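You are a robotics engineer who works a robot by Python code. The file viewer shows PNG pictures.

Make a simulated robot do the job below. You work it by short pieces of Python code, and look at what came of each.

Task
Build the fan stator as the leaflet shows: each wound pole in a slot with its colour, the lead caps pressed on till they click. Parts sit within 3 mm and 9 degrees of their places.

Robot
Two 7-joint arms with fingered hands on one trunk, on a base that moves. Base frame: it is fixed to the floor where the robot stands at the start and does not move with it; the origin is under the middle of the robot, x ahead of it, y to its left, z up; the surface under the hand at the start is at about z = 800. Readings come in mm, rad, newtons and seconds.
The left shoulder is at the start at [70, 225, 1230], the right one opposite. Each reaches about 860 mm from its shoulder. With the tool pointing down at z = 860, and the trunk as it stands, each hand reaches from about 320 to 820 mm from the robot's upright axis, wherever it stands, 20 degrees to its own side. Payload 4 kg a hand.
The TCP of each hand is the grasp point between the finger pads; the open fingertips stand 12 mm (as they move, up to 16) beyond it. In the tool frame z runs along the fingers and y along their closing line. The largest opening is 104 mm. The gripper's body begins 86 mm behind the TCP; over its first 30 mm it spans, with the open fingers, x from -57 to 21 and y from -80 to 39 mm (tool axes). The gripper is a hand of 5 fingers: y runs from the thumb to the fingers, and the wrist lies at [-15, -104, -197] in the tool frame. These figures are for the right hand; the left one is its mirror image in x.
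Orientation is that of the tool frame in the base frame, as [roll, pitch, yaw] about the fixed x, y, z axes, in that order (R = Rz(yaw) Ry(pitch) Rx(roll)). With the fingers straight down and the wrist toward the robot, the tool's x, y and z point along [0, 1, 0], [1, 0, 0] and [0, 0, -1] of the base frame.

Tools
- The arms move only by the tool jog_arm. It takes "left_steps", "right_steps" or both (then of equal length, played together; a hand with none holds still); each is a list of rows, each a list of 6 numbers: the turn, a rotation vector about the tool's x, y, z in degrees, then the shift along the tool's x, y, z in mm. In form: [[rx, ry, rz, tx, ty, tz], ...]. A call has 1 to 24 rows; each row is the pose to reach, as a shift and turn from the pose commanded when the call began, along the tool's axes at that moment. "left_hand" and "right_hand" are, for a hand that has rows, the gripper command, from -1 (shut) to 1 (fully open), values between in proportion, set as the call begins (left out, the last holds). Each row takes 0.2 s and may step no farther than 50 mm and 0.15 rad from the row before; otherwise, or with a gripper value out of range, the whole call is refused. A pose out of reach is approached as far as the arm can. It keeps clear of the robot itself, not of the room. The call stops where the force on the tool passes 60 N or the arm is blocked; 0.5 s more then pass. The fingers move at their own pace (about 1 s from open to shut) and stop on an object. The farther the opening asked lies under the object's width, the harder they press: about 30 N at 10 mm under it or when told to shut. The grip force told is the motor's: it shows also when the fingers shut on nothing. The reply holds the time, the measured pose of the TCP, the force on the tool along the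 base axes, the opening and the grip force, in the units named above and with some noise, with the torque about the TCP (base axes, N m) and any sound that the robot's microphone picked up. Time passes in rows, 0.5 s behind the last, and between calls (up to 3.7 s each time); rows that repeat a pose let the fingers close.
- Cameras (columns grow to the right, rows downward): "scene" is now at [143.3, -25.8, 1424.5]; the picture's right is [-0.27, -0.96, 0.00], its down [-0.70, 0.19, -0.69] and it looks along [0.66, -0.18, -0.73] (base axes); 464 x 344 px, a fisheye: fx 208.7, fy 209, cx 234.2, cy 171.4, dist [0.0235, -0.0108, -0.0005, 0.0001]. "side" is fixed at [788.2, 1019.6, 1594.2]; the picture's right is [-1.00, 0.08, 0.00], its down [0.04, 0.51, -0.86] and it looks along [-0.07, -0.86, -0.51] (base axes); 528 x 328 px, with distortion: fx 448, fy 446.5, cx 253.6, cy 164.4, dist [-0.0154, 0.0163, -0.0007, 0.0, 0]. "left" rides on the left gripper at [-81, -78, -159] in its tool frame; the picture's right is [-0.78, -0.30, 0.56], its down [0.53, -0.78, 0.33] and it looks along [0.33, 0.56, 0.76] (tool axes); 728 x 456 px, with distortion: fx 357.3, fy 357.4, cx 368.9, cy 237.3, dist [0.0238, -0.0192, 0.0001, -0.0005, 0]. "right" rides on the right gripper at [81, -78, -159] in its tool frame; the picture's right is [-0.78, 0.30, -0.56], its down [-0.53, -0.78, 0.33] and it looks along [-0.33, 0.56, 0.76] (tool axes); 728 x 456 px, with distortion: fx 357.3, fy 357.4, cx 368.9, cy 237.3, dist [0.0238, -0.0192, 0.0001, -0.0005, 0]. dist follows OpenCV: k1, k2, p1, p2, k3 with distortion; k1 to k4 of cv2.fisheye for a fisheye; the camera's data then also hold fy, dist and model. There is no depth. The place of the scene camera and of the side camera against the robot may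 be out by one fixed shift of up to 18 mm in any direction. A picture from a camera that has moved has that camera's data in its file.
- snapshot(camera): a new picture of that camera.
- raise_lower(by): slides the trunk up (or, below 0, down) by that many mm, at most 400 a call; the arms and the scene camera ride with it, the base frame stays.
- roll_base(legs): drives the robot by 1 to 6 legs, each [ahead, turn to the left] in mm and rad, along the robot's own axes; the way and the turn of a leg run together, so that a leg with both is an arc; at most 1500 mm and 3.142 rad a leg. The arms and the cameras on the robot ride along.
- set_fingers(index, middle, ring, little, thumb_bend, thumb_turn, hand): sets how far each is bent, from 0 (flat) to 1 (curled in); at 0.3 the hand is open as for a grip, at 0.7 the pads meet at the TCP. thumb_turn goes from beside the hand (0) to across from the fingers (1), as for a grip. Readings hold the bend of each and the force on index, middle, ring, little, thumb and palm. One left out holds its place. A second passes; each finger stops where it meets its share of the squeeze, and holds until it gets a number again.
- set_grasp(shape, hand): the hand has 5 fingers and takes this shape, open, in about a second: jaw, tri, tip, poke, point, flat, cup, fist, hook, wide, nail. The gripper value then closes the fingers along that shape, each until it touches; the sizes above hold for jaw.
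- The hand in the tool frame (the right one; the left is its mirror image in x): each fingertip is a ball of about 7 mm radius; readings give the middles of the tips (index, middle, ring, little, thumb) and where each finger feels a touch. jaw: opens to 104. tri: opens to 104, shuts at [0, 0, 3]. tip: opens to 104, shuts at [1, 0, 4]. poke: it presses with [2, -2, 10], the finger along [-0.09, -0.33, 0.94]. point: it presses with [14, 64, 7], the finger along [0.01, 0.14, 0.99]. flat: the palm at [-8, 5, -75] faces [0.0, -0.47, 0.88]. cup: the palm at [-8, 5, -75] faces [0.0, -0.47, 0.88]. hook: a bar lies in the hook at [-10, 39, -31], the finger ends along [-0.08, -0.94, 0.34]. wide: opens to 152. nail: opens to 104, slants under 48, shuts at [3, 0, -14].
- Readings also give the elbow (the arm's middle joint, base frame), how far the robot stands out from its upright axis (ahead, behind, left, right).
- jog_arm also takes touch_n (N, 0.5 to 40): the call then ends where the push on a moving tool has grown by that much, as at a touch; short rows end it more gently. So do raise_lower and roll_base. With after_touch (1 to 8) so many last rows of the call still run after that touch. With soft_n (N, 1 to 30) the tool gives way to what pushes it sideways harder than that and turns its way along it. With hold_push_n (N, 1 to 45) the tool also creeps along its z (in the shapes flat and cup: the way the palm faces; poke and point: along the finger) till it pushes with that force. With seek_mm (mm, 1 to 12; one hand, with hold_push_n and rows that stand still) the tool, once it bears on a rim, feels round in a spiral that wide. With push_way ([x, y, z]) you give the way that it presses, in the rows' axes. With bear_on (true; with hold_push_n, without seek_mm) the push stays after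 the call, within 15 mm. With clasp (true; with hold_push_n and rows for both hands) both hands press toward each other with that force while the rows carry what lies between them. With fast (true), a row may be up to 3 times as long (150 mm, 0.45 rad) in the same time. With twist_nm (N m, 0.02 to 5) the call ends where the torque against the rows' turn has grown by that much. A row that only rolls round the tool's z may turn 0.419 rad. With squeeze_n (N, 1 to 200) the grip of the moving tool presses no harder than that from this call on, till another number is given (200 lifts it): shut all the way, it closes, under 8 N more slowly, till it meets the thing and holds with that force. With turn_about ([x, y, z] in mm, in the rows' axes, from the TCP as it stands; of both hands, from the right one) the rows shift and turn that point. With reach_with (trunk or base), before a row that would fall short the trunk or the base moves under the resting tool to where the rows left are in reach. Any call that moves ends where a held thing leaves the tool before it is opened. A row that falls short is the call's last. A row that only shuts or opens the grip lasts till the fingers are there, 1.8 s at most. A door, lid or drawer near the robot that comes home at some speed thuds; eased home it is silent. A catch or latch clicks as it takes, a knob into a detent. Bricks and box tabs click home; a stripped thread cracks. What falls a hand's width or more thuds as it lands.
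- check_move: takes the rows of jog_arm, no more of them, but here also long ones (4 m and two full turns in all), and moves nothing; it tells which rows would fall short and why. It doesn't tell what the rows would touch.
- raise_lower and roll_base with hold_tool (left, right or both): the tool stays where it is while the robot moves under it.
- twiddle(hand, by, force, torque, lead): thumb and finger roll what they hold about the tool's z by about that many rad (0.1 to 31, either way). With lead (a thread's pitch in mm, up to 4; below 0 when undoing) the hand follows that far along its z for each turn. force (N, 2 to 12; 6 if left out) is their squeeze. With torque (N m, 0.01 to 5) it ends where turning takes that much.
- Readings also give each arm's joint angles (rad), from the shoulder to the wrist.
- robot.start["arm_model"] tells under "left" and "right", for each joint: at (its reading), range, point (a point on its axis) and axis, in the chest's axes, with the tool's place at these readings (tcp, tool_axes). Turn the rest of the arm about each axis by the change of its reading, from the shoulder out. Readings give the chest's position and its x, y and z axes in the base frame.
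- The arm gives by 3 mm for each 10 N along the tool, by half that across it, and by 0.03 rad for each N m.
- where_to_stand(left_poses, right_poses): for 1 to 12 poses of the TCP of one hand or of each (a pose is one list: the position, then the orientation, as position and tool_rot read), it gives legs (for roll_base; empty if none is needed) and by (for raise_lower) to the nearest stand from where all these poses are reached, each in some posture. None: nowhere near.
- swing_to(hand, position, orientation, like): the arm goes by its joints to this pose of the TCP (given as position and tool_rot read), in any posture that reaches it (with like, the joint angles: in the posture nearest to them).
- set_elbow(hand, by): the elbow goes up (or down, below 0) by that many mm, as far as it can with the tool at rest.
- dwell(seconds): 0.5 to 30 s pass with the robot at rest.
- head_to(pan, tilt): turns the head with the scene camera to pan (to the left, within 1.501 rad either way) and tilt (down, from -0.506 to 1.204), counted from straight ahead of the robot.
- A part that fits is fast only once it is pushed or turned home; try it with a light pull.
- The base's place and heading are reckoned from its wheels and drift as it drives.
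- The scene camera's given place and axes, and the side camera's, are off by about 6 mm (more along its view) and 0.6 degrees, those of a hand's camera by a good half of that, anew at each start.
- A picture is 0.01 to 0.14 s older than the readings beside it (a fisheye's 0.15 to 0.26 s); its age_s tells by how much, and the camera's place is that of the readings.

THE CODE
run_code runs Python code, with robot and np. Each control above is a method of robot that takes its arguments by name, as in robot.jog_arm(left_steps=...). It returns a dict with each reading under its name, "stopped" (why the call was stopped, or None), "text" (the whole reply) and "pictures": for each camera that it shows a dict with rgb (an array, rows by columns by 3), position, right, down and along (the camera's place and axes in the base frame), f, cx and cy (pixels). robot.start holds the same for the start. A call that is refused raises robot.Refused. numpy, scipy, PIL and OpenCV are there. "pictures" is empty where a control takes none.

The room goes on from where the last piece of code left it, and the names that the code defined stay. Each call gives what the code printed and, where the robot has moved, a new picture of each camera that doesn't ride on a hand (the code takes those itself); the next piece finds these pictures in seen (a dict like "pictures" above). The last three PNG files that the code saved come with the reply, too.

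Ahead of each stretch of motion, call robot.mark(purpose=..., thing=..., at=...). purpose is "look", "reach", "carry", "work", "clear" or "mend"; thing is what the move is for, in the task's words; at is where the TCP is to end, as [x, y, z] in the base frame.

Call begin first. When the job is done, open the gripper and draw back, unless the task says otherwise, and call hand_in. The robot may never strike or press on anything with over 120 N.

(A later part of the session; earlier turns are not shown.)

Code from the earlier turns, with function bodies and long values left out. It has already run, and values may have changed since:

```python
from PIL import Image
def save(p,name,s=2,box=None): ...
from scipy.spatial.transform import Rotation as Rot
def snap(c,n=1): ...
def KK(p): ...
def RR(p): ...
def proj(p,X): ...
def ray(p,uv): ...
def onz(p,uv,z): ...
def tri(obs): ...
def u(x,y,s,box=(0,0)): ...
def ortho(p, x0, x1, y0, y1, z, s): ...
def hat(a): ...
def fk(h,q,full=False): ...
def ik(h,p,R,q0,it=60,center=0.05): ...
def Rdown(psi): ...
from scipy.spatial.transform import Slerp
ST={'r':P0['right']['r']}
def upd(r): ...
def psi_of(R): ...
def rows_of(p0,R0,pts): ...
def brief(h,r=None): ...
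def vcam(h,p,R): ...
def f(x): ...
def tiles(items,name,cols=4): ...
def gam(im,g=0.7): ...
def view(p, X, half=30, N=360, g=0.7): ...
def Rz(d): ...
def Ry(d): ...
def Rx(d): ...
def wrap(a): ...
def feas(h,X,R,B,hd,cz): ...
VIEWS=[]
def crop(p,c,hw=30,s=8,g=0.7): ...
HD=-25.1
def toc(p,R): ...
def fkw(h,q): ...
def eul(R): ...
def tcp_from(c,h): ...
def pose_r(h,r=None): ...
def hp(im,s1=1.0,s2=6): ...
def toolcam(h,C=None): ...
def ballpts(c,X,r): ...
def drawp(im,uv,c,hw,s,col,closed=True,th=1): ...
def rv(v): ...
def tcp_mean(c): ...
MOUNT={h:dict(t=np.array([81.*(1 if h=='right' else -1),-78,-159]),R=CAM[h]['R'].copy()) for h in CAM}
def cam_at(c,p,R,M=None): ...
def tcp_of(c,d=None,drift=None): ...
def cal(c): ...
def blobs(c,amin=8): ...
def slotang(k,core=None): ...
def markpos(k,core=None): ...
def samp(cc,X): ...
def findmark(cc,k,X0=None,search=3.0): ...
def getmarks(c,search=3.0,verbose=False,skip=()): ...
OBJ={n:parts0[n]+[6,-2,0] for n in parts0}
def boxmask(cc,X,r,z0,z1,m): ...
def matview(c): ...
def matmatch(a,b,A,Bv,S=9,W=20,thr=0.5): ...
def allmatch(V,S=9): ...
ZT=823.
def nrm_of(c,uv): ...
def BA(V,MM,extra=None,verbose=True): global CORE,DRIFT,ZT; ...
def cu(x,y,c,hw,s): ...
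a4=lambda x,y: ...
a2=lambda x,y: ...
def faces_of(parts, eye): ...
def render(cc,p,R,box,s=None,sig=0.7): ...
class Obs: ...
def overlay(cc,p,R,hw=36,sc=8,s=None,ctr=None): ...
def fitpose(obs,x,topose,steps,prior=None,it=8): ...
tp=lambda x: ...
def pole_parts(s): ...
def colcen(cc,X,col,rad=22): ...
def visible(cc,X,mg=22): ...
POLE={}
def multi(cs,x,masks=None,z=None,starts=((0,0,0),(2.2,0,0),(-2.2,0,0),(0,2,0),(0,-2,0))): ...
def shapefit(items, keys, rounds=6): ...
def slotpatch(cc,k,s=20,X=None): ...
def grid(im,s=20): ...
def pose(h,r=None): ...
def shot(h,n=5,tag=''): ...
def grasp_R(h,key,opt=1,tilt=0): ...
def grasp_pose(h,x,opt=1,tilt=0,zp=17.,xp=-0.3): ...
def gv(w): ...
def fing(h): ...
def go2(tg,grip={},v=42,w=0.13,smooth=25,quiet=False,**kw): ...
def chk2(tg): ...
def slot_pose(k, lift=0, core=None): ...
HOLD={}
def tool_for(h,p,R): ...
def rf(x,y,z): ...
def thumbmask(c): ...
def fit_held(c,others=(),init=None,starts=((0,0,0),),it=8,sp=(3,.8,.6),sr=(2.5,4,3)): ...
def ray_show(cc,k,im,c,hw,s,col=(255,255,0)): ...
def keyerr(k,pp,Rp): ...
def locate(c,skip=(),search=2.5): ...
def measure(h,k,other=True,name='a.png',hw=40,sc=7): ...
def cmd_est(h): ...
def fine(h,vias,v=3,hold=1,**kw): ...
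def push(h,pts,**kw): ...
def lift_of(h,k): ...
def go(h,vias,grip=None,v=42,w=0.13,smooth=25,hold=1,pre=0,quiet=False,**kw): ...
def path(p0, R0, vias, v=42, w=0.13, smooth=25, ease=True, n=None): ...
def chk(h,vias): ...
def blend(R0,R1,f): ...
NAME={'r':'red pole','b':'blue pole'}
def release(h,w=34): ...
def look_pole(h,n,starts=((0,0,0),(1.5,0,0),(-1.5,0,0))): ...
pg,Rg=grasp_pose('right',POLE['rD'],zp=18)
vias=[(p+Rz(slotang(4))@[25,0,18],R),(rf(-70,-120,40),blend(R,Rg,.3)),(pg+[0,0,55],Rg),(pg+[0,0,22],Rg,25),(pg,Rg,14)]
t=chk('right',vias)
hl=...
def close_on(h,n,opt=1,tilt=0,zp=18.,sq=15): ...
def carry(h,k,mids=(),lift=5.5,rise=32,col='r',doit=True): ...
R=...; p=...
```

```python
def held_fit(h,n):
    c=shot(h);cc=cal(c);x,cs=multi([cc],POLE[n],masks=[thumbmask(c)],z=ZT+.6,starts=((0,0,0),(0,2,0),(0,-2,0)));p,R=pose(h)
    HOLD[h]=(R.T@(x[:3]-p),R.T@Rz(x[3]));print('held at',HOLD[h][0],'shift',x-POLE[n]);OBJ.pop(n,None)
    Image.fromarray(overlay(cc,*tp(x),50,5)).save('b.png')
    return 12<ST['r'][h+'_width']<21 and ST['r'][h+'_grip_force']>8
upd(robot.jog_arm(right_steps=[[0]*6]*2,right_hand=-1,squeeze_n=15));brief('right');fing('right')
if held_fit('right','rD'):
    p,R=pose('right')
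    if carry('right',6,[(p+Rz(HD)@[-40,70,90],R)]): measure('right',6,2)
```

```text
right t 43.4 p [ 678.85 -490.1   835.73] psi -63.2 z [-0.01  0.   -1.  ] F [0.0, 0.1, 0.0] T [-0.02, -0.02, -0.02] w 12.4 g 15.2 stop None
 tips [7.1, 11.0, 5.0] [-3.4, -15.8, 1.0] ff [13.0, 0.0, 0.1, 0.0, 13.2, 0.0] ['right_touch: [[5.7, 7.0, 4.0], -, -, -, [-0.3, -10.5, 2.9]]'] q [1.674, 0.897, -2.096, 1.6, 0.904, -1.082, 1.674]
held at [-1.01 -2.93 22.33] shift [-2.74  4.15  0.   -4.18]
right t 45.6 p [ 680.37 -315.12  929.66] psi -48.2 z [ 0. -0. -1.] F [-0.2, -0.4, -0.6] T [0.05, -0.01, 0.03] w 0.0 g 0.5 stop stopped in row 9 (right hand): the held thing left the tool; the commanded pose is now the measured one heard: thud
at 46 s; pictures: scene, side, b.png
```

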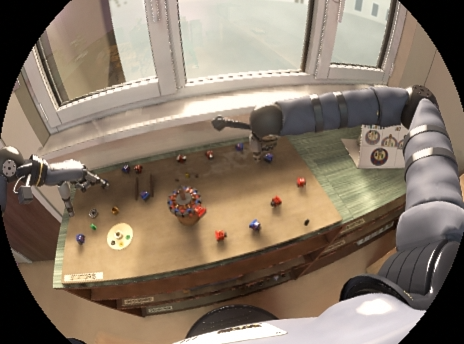

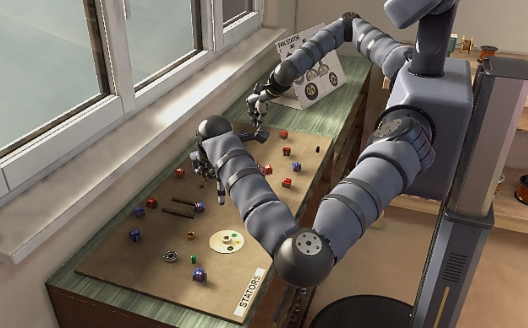

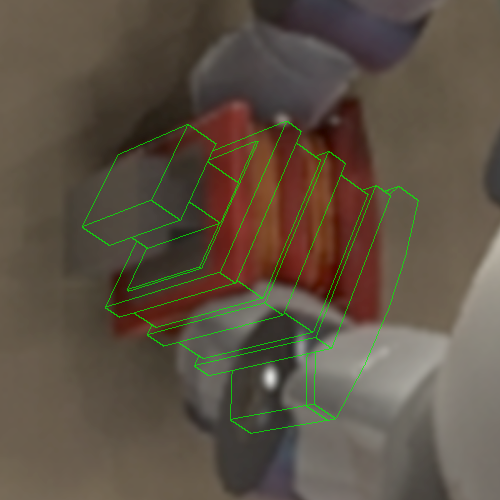

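```python
d1=shot('right',8);print(ST['r']['right_fingertips'],onz(seen['scene'],(277,201),825),onz(seen['side'],(286,152),825))
save(d1,'a.png');sc=snap('scene',8);sd=snap('side',8)
tiles([crop(sc,(277,201),14,20),crop(sd,(286,152),14,20)],'b.png')
```

```text
[[2.1, 5.2, 4.0], [-7.0, -4.6, -48.5], [-24.5, -6.6, -55.2], [-36.3, -8.2, -61.0], [0.1, -8.7, 3.0]] [ 592.41 -324.95  825.  ] [ 571.31 -335.28  825.  ]
at 46 s; pictures: a.png, b.png
```

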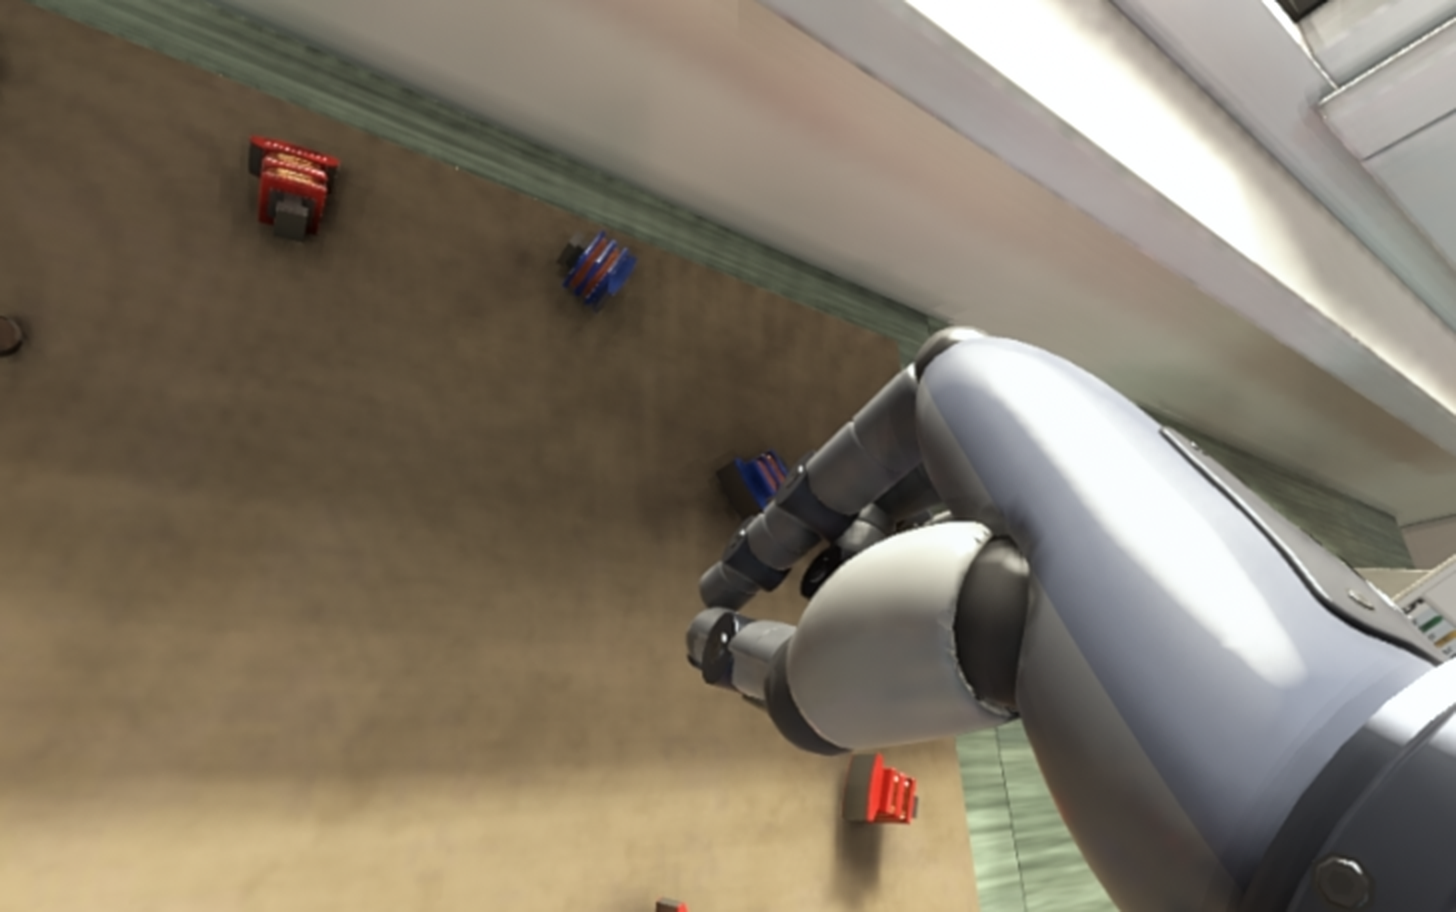

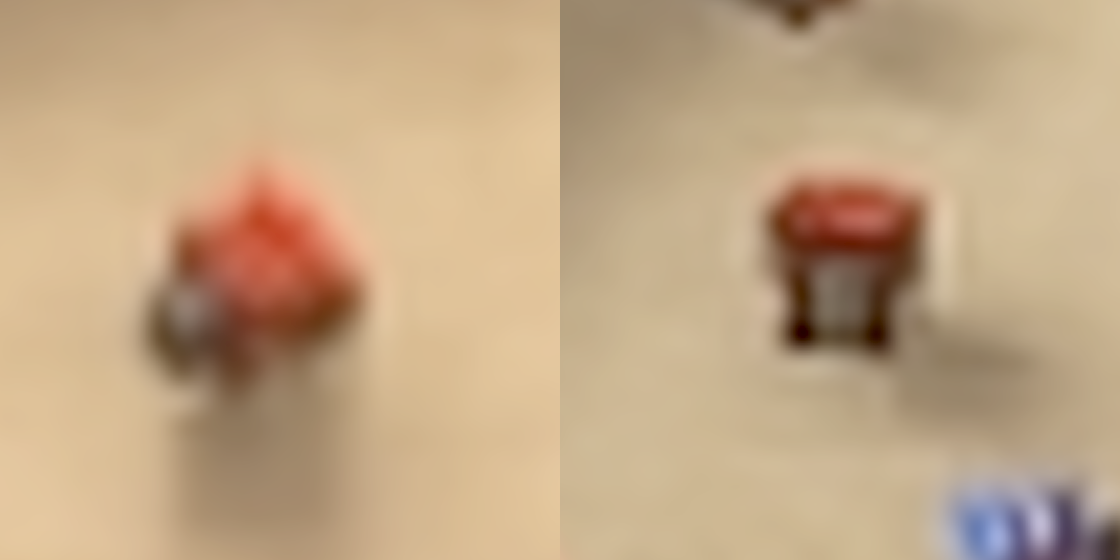

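```python
print(onz(cal(d1),u(670,905,2),ZT+20))
POLE['rD']=np.array([591,-331,ZT+.6,90.])
pg,Rg=grasp_pose('right',POLE['rD'],zp=18)
robot.mark(purpose='mend',thing='red pole',at=pg.round().tolist())
go('right',[(pg+[0,0,42],Rg)],grip=gv(42))
c=shot('right',8);cc=cal(c);X=onz(cc,colcen(cc,POLE['rD'][:3]+[0,0,15],'r',30),ZT+18);print(X)
POLE['rD'][:2]=X[:2]+[0,2.5]
x,cs=multi([cc],POLE['rD'],masks=[thumbmask(c)],z=ZT+.6,starts=[(a,0,b) for a in(-2,0,2) for b in (-15,0,15)]);print(x,cs);POLE['rD']=x
ct=proj(cc,x[:3]+[0,0,13]).round()
tiles([overlay(cc,*tp(x),40,8),crop(cc,ct,40,8),crop(d1,(440,395),25,12.8),crop(VIEWS[-4],proj(toolcam('right',MOUNT['right']),[0,0,10.]),40,8)],'a.png',2)
```

```text
[ 590.78 -312.45  832.82]
right t 47.7 p [ 593.4  -330.22  877.79] psi -0.1 z [ 0.   -0.01 -1.  ] F [0.5, -0.3, -0.5] T [-0.04, 0.02, 0.03] w 44.2 g 0.0 stop None
[ 580.25 -310.46  830.82]
[ 579.1  -307.4   813.42   77.16] 0.635156154477669
at 48 s; pictures: scene, side, a.png
```

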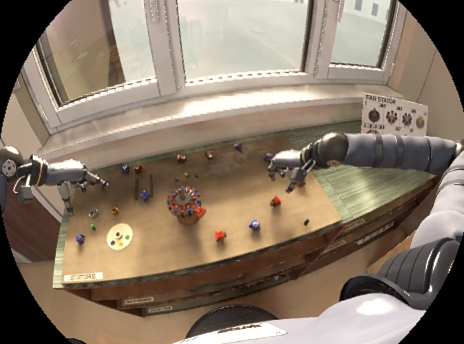

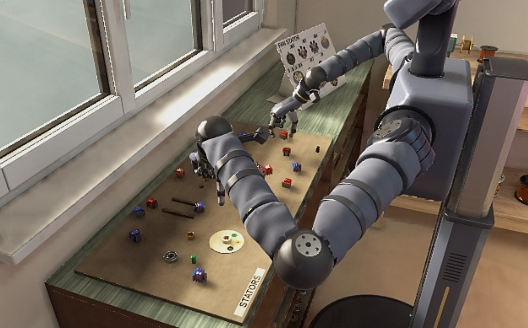

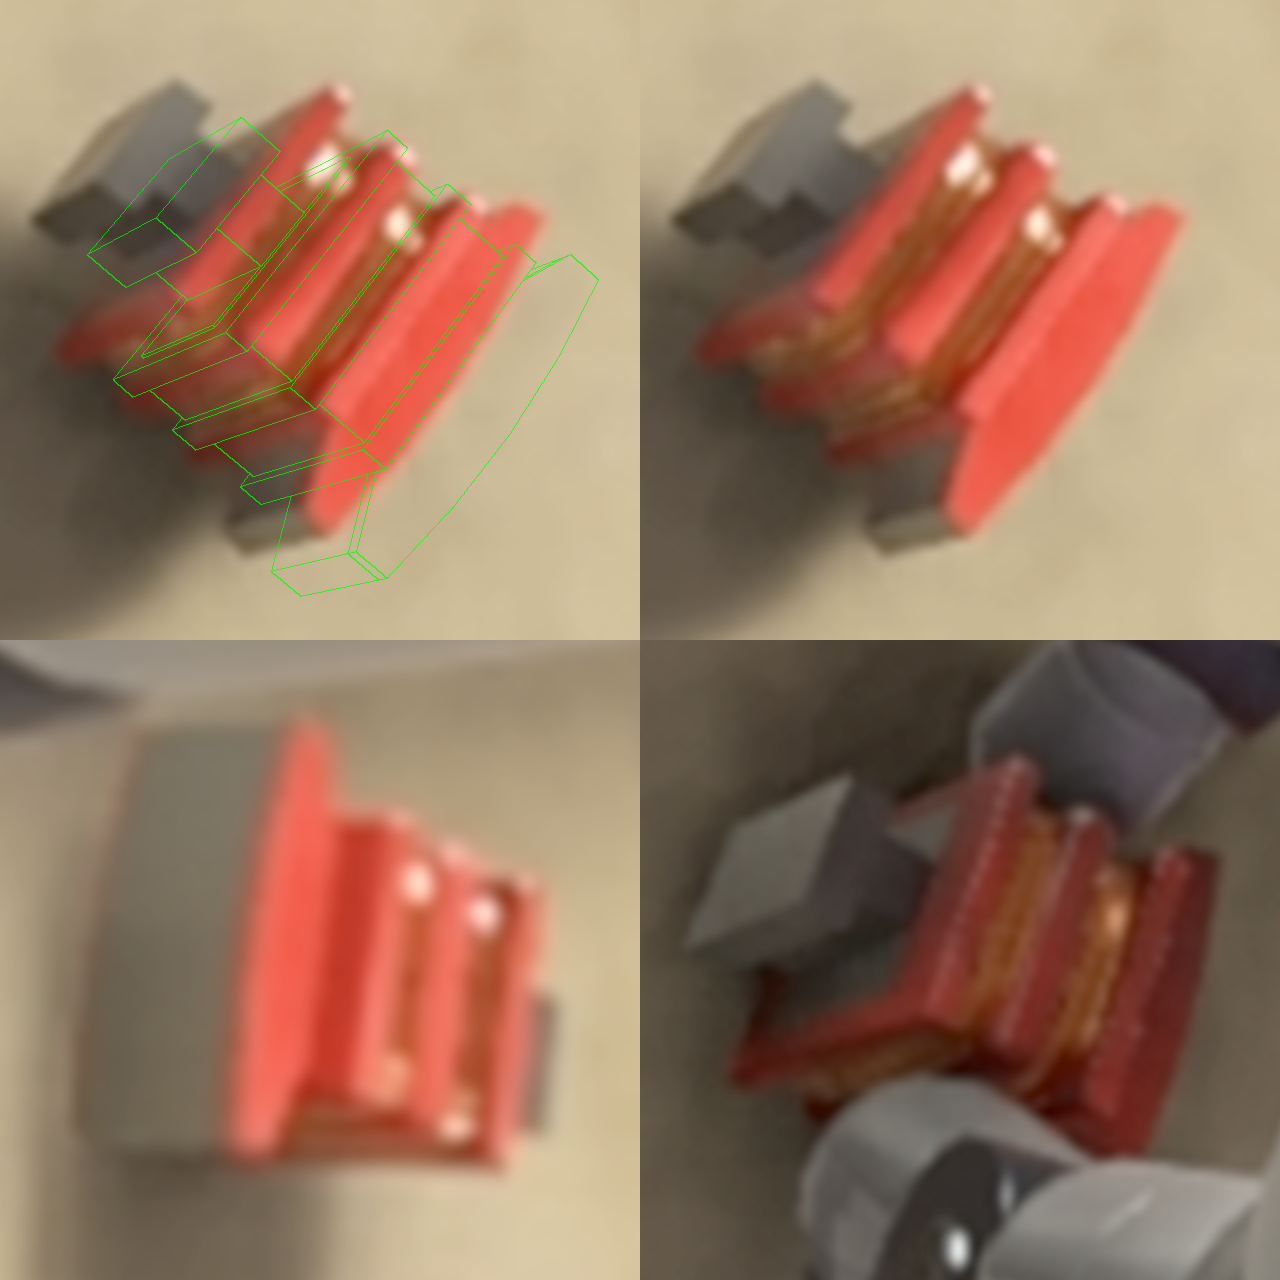

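```python
x,cs=multi([cc],POLE['rD'],masks=[thumbmask(c)],z=ZT+.6,starts=[(a,0,0) for a in(5,6.3,7.5)]);print(x,cs);POLE['rD']=x
Image.fromarray(overlay(cc,*tp(x),40,6)).save('c.png')
def close_on(h,n,opt=1,tilt=0,zp=18.,sq=6):
    pg,Rg=grasp_pose(h,POLE[n],opt,tilt,zp);pg=pg-Rg@[0,-0.6,0];p,R=pose(h)
    if np.linalg.norm(pg-p)>0.9 or abs(wrap(psi_of(R)-psi_of(Rg)))>1.5: push(h,[(pg,Rg)]*2,grip=gv(27))
    upd(robot.jog_arm(**{h+'_steps':[[0]*6]*2,h+'_hand':-1},squeeze_n=sq));brief(h);fing(h)
    return held_fit(h,n)
def held_fit(h,n):
    c=shot(h);cc=cal(c);x,cs=multi([cc],POLE[n],masks=[thumbmask(c)],z=ZT+.6,starts=((0,0,0),(0,2,0),(0,-2,0)));p,R=pose(h)
    HOLD[h]=(R.T@(x[:3]-p),R.T@Rz(x[3]));print('held at',HOLD[h][0],'shift',x-POLE[n],'cost %.2f'%cs);OBJ.pop(n,None)
    Image.fromarray(overlay(cc,*tp(x),50,5)).save('b.png');ft=ST['r'][h+'_fingertips']
    return 15<ST['r'][h+'_width']<20 and ST['r'][h+'_grip_force']>4 and abs(ft[0][0]-ft[4][0])<2.2 and abs(x[3]-POLE[n][3])<3
if cs<0.5:
    pg,Rg=grasp_pose('right',POLE['rD'],zp=18)
    go('right',[(pg+[0,0,26],Rg,22),(pg,Rg,14)],smooth=15,grip=gv(36));look_pole('right','rD')
    print(close_on('right','rD'))
```

```text
[ 579.78 -302.29  813.42   79.01] 0.45567271369767626
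right t 49.2 p [ 579.01 -304.02  834.66] psi -10.5 z [-0.  0. -1.] F [-0.3, 0.4, 1.1] T [0.01, -0.03, 0.0] w 39.7 g 0.0 stop None
rD seen [ 578.95 -302.93  813.42   79.21] shift [-0.83 -0.63  0.    0.2 ] cost 0.40 in tool [ 1.06 -0.17 21.25]
right t 51.1 p [ 579.11 -304.01  834.88] psi -10.5 z [-0.  0. -1.] F [0.0, -1.6, -1.0] T [0.0, 0.0, -0.03] w 15.9 g 6.1 stop None
 tips [0.0, 13.7, 3.8] [0.8, -16.1, 3.1] ff [5.0, 0.0, 0.0, 0.0, 4.8, 0.0] ['right_touch: [[0.5, 8.2, 3.9], -, -, -, [0.3, -9.5, 3.4]]'] q [1.649, 1.215, -2.115, 2.281, 0.628, -0.855, 1.206]
held at [ 1.1  -0.81 21.46] shift [-0.52  0.17  0.    0.22] cost 0.41
True
at 51 s; pictures: scene, side, c.png, a.png, b.png
```

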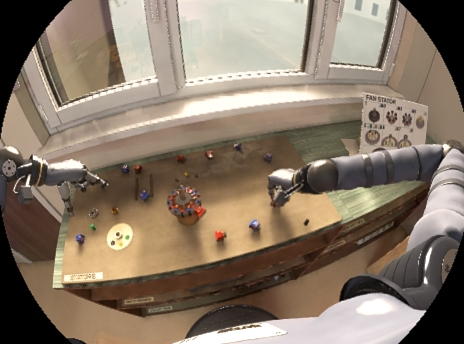

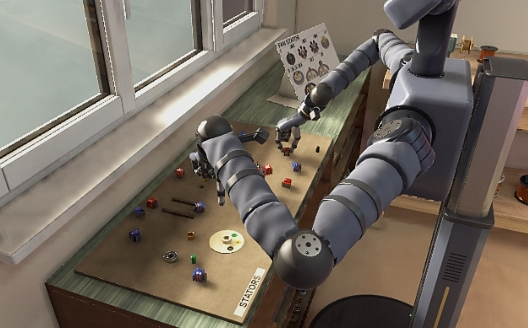

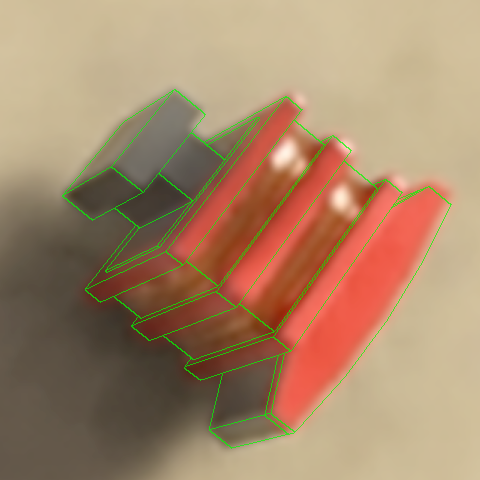

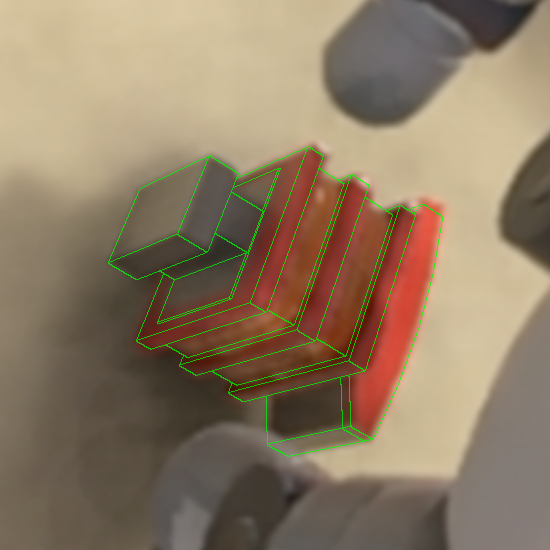

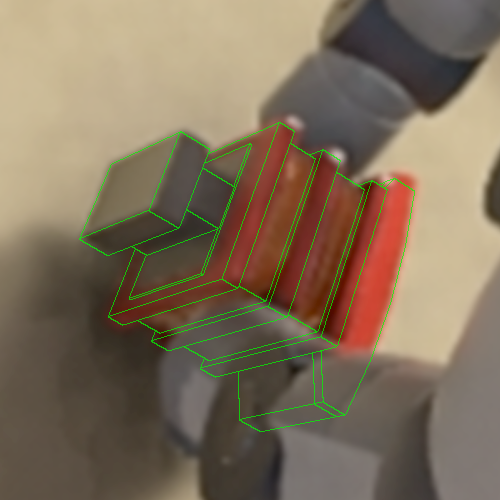

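```python
def carry(h,k,mids=(),lift=5.5,rise=32,col='r',doit=True):
    ph,Rh=tool_for(h,*slot_pose(k,lift));out=Rz(slotang(k))@[1,0,0];p,R=pose(h)
    vias=[(p+[0,0,rise],R,18)]+list(mids)+[(ph+out*14+[0,0,24],Rh),(ph+out*1+[0,0,8],Rh,14),(ph,Rh,7)]
    t=chk(h,vias)
    if not t.startswith('every') or not doit: print(t);return False
    robot.mark(purpose='carry',thing=NAME[col],at=ph.round().tolist());r=go(h,vias,v=36,smooth=15);fing(h);return r['stopped'] is None
p,R=pose('right')
if carry('right',6,[(p+Rz(HD)@[25,70,90],R)]): measure('right',6,2)
```

```text
right t 54.1 p [ 699.57 -128.1   918.79] psi -24.8 z [ 0.  0. -1.] F [-0.4, -0.3, -0.2] T [0.03, -0.01, 0.02] w 15.3 g 6.3 stop None
 tips [0.0, 13.7, 3.8] [0.8, -16.1, 3.1] ff [4.8, 0.0, 0.0, 0.1, 4.8, 0.1] ['right_touch: [[0.6, 9.2, 4.9], -, -, -, [-0.2, -10.0, 3.4]]'] q [1.763, 0.424, -1.878, 2.105, 0.949, -1.384, 1.805]
one view: key err [2.81 0.14 6.92] rot [ 0.69 -1.96 -0.6 ] moved in hand [-0.2  -0.08 -0.19  0.98 -1.76 -0.44] cost 0.48 (11, 0.19) [-0.04  0.52  0.55]
two views: key err [2.74 0.02 6.81] rot [ 0.79 -1.91 -0.69] (9, 0.14)
at 54 s; pictures: scene, side, a.png
```

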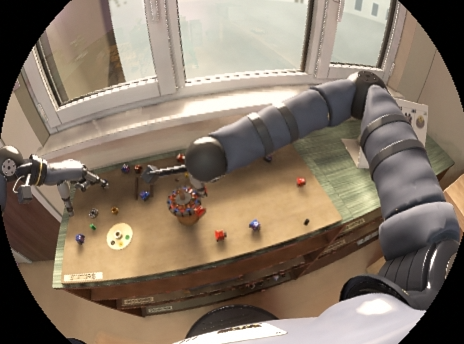

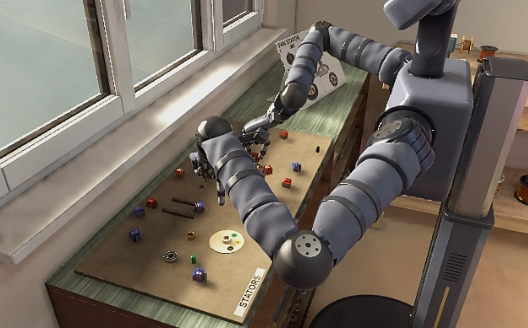

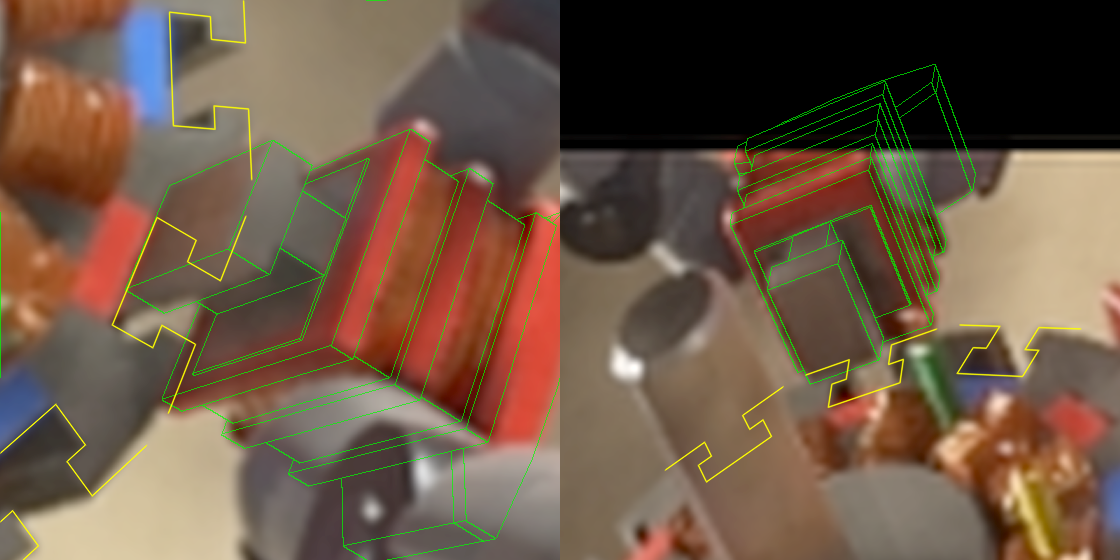

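```python
def lower(h,k,z=1.6):
    z0=lift_of(h,k)[2];zs=[max(z0-1,z),(z0-1+z)/2 if z0-1>z else z,z,z,z]
    return push(h,[tool_for(h,*slot_pose(k,a)) for a in zs])
def insert(h,k,depth=16.8,tn=2.5):
    z0=lift_of(h,k)[2];zs=[z for z in [6,4,2.5,1.2,0,-1,-2.2,-4,-6.5,-9.5,-12.5,-15] if -depth+.5<z<z0-.2]+[-depth]
    if z0<2.6: zs=[z0-.2]+[z for z in zs if z<z0-.7]
    r=push(h,[tool_for(h,*slot_pose(k,z)) for z in zs],touch_n=tn);e=lift_of(h,k);print('key now',e);fing(h);return e[2]<-depth+1.6
lower('right',6);e,er=measure('right',6,2)
if np.abs(e[:2]).max()<1.0:
    if insert('right',6): measure('right',6,1,'b.png')
```

```text
right t 55.2 p [ 697.25 -131.27  913.51] psi -24.3 z [-0.   -0.03 -1.  ] F [0.1, 0.8, -0.5] T [0.01, -0.01, 0.0] w 15.3 g 5.8 stop None
one view: key err [-0.93 -0.01  1.18] rot [ 0.26  0.22 -0.05] moved in hand [-0.03  0.03 -0.14 -0.06  0.45  0.2 ] cost 0.50 (11, 0.17) [1.07 0.94 0.83]
two views: key err [-0.89  0.01  1.28] rot [ 0.35  0.03 -0.03] (9, 0.13)
right t 57.5 p [ 698.21 -131.03  895.93] psi -24.4 z [ 0.   -0.03 -1.  ] F [-0.7, 0.1, 0.3] T [-0.01, 0.0, 0.01] w 15.2 g 6.5 stop None
key now [ -1.63  -0.32 -17.18]
 tips [0.0, 13.7, 3.8] [0.8, -16.1, 3.1] ff [4.5, 0.0, 0.0, 0.1, 5.5, 0.0] ['right_touch: [[0.0, 8.3, 4.0], -, -, -, [0.2, -10.5, 3.4]]'] q [1.719, 0.401, -1.918, 2.096, 0.876, -1.396, 1.822]
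one view: key err [  0.03  -0.26 -16.46] rot [ 0.1  -1.49  0.23] moved in hand [-0.12  0.12 -0.01  0.17 -1.76  0.34] cost 0.60 (11, 0.21) [0.73 1.17 0.36]
at 58 s; pictures: scene, side, a.png, b.png
```

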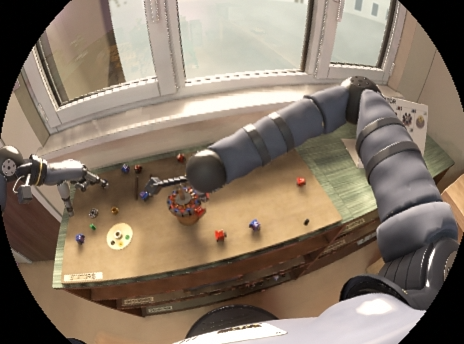

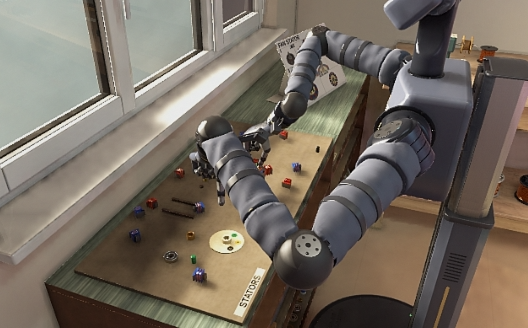

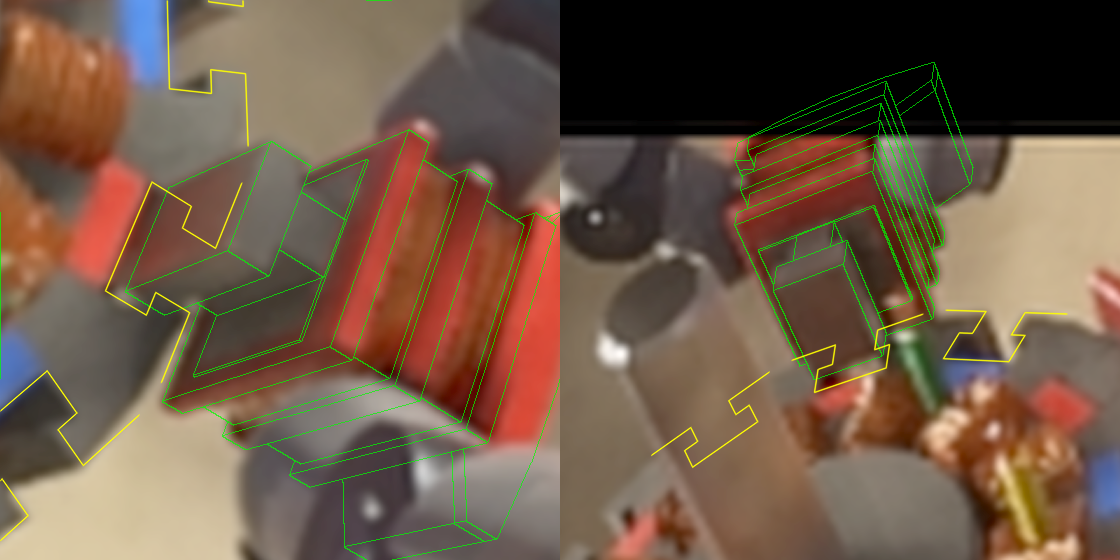

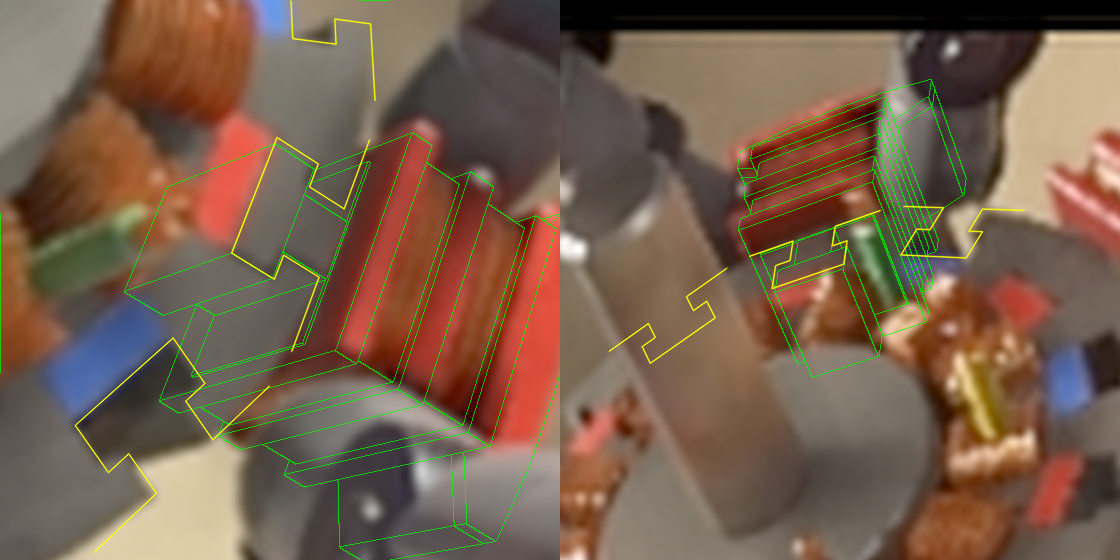

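```python
def turn_vias(p0,R0,p1,R1,dpsi,n=4):
    # points along a straight line while turning by dpsi degrees about the vertical
    Rend=Rz(-dpsi)@R1;return [(p0+(p1-p0)*f,Rz(dpsi*f)@blend(R0,Rend,f)) for f in np.arange(1,n+1)/n]
def dpsi_of(h,R0,R1):
    # turn that stays within the wrist's range (robot frame: right -110..230, left -230..110)
    a,b=[wrap(psi_of(R)-HD) for R in (R0,R1)]
    if h=='right': a,b=[(v+120)%360-120 for v in (a,b)]
    else: a,b=[(v+240)%360-240 for v in (a,b)]
    return b-a
def reach_vias(h,n,opt=1,tilt=0,zp=18.,first=(),app=(0,0,0),zh=50):
    pg,Rg=grasp_pose(h,POLE[n],opt,tilt,zp);p,R=first[-1][:2] if first else pose(h);app=np.array(app,float)
    return list(first)+turn_vias(p,R,pg+[0,0,zh]+app,Rg,dpsi_of(h,R,Rg))+[(pg+[0,0,22],Rg,25),(pg,Rg,13)]
def reach(h,n,vias,w=38):
    t=chk(h,vias)
    if not t.startswith('every'): print(t);return False
    robot.mark(purpose='reach',thing=NAME[n[0]],at=vias[-1][0].round().tolist());r=go(h,vias,grip=gv(w),smooth=18,w=0.135)
    if r['stopped']: return False
    look_pole(h,n);return True
def chk2(tg):
    P_={h:pose(h) for h in tg};N=min(24,max(len(path(*P_[h],tg[h],50,0.15,25)) for h in tg))
    t=robot.check_move(**{h+'_steps':rows_of(*P_[h],path(*P_[h],tg[h],42,.13,25,n=N)) for h in tg})['text']
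    return ' / '.join(l for l in t.split('\n') if 'fingertips at' not in l)
for n in POLE: POLE[n][2]=ZT+.6
release('right');p,R=pose('right')
vias=reach_vias('right','rC',first=[(p+Rz(slotang(6))@[40,0,12],R)])
if reach('right','rC',vias): print(close_on('right','rC'),ST['r']['right_elbow'])
```

```text
right t 60.2 p [ 698.73 -129.36  922.67] psi -24.4 z [ 0.01 -0.03 -1.  ] F [-0.7, -0.1, -0.2] T [0.02, -0.01, 0.01] w 35.2 g 0.0 stop None
right t 66.3 p [ 571.45 -427.55  834.56] psi 134.7 z [-0.  0. -1.] F [-0.1, -0.2, 0.0] T [-0.01, 0.0, 0.01] w 38.4 g 0.1 stop None
rC seen [ 571.17 -424.95  813.42 -136.09] shift [-0.01  0.42  0.   -0.86] cost 0.39 in tool [-1.64  1.94 21.16]
right t 67.2 p [ 571.84 -425.02  834.84] psi 134.2 z [ 0. -0. -1.] F [0.1, 0.0, 0.2] T [0.02, -0.02, 0.01] w 29.1 g 0.0 stop None
right t 68.7 p [ 571.67 -425.16  834.7 ] psi 134.2 z [ 0. -0. -1.] F [-0.3, -0.3, 0.7] T [0.04, -0.01, 0.02] w 14.5 g 6.4 stop None
 tips [1.2, 13.2, 4.2] [0.0, -17.3, 3.3] ff [5.4, 0.0, 0.0, 0.0, 5.7, 0.1] ['right_touch: [[0.6, 8.2, 3.4], -, -, -, [-0.2, -11.9, 2.8]]'] q [1.545, 0.826, -1.925, 1.196, 2.103, -1.721, -2.475]
held at [ 1.18 -1.35 21.28] shift [ 0.68 -2.03  0.    1.36] cost 0.44
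False [369.6, -441.4, 1137.9]
at 69 s; pictures: scene, side, a.png, b.png
```

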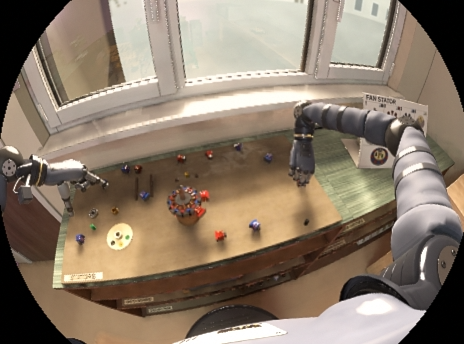

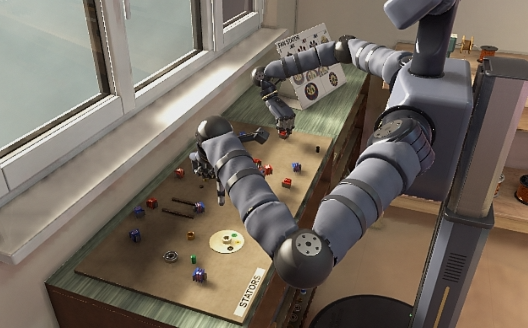

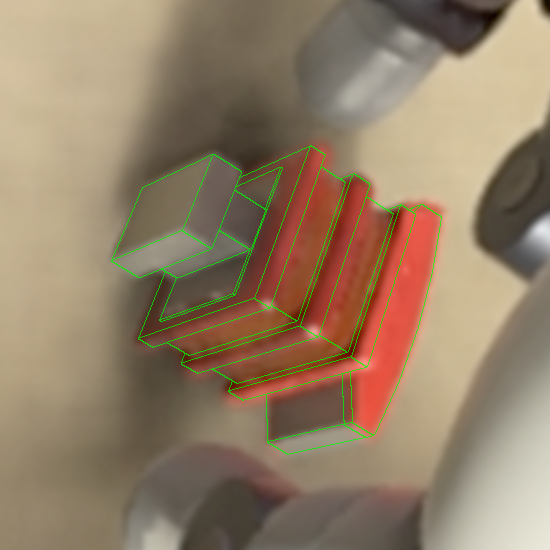

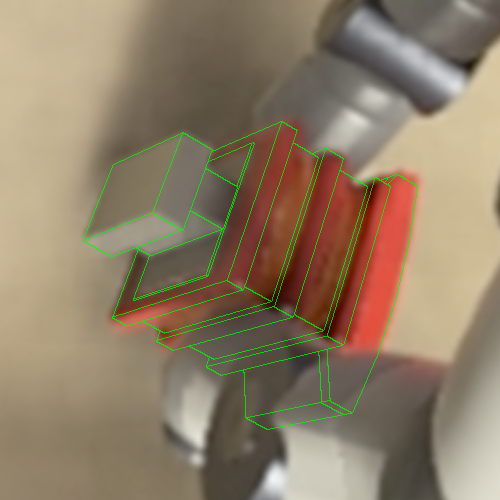

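```python
def held_fit(h,n):
    c=shot(h);cc=cal(c);x,cs=multi([cc],POLE[n],masks=[thumbmask(c)],z=ZT+.6,starts=((0,0,0),(0,2,0),(0,-2,0)));p,R=pose(h)
    HOLD[h]=(R.T@(x[:3]-p),R.T@Rz(x[3]));print('held at',HOLD[h][0],'shift',x-POLE[n],'cost %.2f'%cs);OBJ.pop(n,None)
    Image.fromarray(overlay(cc,*tp(x),50,5)).save('b.png');ft=ST['r'][h+'_fingertips']
    return 27.5<ft[0][1]-ft[4][1]<33 and ST['r'][h+'_grip_force']>4 and abs(ft[0][0]-ft[4][0])<2.4 and abs(x[3]-POLE[n][3])<3
def carry(h,k,lift=5.5,rise=32,col='r',doit=True,first=(),mids=(),side=None):
    ph,Rh=tool_for(h,*slot_pose(k,lift));out=Rz(slotang(k))@[1,0,0];p,R=pose(h);ph=ph+out*0.7
    vias=[(p+[0,0,rise],R,18)] if not first else list(first);p1,R1=vias[-1][:2]
    pts=[np.array(m,float) for m in mids]+[ph+out*16+[0,0,24]];ln=np.cumsum([np.linalg.norm(b-a) for a,b in zip([p1]+pts,pts)]);dp=dpsi_of(h,R1,Rh);Rend=Rz(-dp)@Rh
    for f in sorted(set(np.round(np.r_[ln/ln[-1],.33,.66],4))):
        vias.append((np.array([np.interp(f*ln[-1],np.r_[0,ln],[q[i] for q in [p1]+pts]) for i in range(3)]),Rz(dp*f)@blend(R1,Rend,min(f,1))))
    vias+=[(ph+out*1+[0,0,8],Rh,14),(ph,Rh,7)]
    t=chk(h,vias)
    if not t.startswith('every') or not doit: print(t);return False
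    robot.mark(purpose='carry',thing=NAME[col],at=ph.round().tolist());r=go(h,vias,v=36,smooth=15);fing(h);return r['stopped'] is None
def place(h,k,other=2,depth=16.8):
    e,er=measure(h,k,other)
    if np.abs(e[:2]).max()>4 or np.abs(er).max()>6: return False
    lower(h,k);e,er=measure(h,k,other)
    if np.abs(e[:2]).max()>1.1 or np.abs(er).max()>2: return False
    ok=insert(h,k,depth);measure(h,k,1 if other else 0,'b.png');return ok
p,R=pose('right')
if carry('right',8,mids=[p+Rz(HD)@[0,80,85]]): print(place('right',8))
```

```text
right t 73.2 p [ 747.75 -125.81  917.6 ] psi 25.8 z [-0.   -0.01 -1.  ] F [-1.0, -0.1, -1.0] T [0.03, 0.02, 0.03] w 14.7 g 5.7 stop None
 tips [1.4, 14.7, 5.3] [0.4, -16.3, 2.2] ff [5.4, 0.1, 0.0, 0.0, 5.4, 0.0] ['right_touch: [[0.6, 9.2, 3.8], -, -, -, [2.1, -11.2, 3.3]]'] q [1.976, 0.428, -2.192, 1.852, 1.389, -0.496, 0.686]
one view: key err [ 2.55 -2.4   5.09] rot [ 0.16 -0.14 -0.13] moved in hand [ 0.32 -0.55 -0.17  0.04 -0.26 -0.38] cost 0.76 (12, 0.18) [0.36 0.44 0.12]
two views: key err [ 2.92 -2.25  5.9 ] rot [ 4.28 -0.09 -2.33] (9, 0.13)
right t 74.3 p [ 745.81 -132.17  914.61] psi 27.9 z [ 0.06  0.03 -1.  ] F [0.4, 0.7, -0.3] T [-0.02, -0.02, 0.02] w 14.5 g 6.2 stop None
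one view: key err [-1.71  1.63  3.12] rot [ 0.33 -0.05 -0.5 ] moved in hand [-0.28  0.26  0.13  0.25 -0.08 -0.23] cost 0.71 (13, 0.2) [0.37 1.02 0.25]
two views: key err [-1.79  1.36  3.16] rot [-0.53 -0.08 -0.3 ] (9, 0.12)
False
at 74 s; pictures: scene, side, a.png
```

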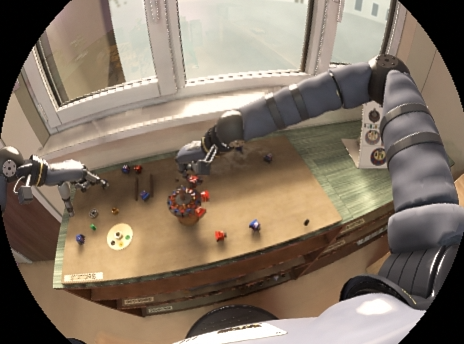

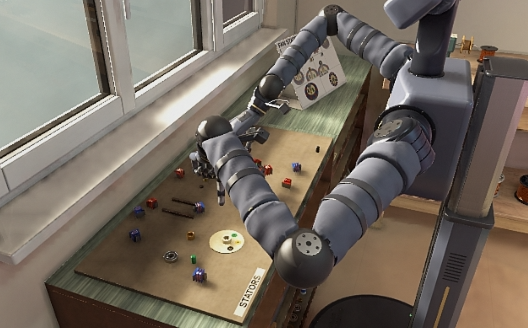

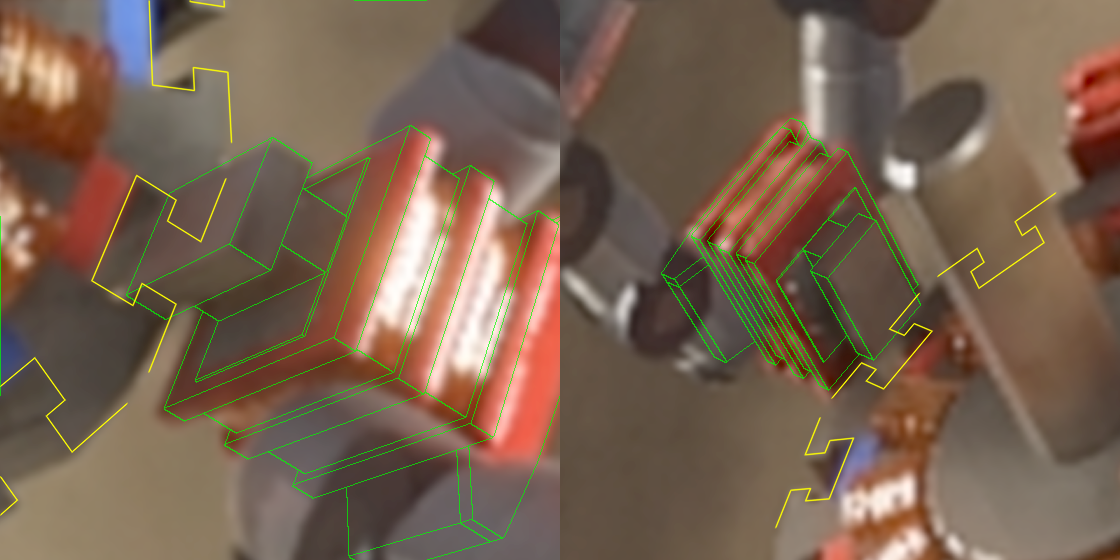

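```python
cR,cL=VIEWS[-2],VIEWS[-1];p,R=tcp_of(cR);t,Q=HOLD['right'];pp,Rp=p+R@t,R@Q
print('cmd',cmd_est('right'),'meas',p)
it=[]
for v in (cR,cL):
    cc=cal(v);ctr=pp+Rp@[2,0,12];it+=[crop(cc,proj(cc,ctr).round(),42,9,0.6),overlay(cc,pp,Rp,42,9,ctr=ctr)]
tiles(it,'a.png',2);print(HOLD['right'][0],np.degrees(Rot.from_matrix(np.diag([1,-1,-1.]).T@HOLD['right'][1]).as_rotvec()),ST['r']['right_fingertips'])
```

```text
cmd [ 746.45 -131.02  912.51] meas [ 746.18 -131.15  914.86]
[ 1.62 -1.7  20.44] [ 3.35 -0.39 -1.51] [[1.4, 13.1, 3.4], [-7.6, -3.5, -59.3], [-24.7, -4.5, -64.9], [-37.7, -4.5, -70.1], [1.0, -17.4, 2.7]]
at 74 s; pictures: scene, side, a.png
```

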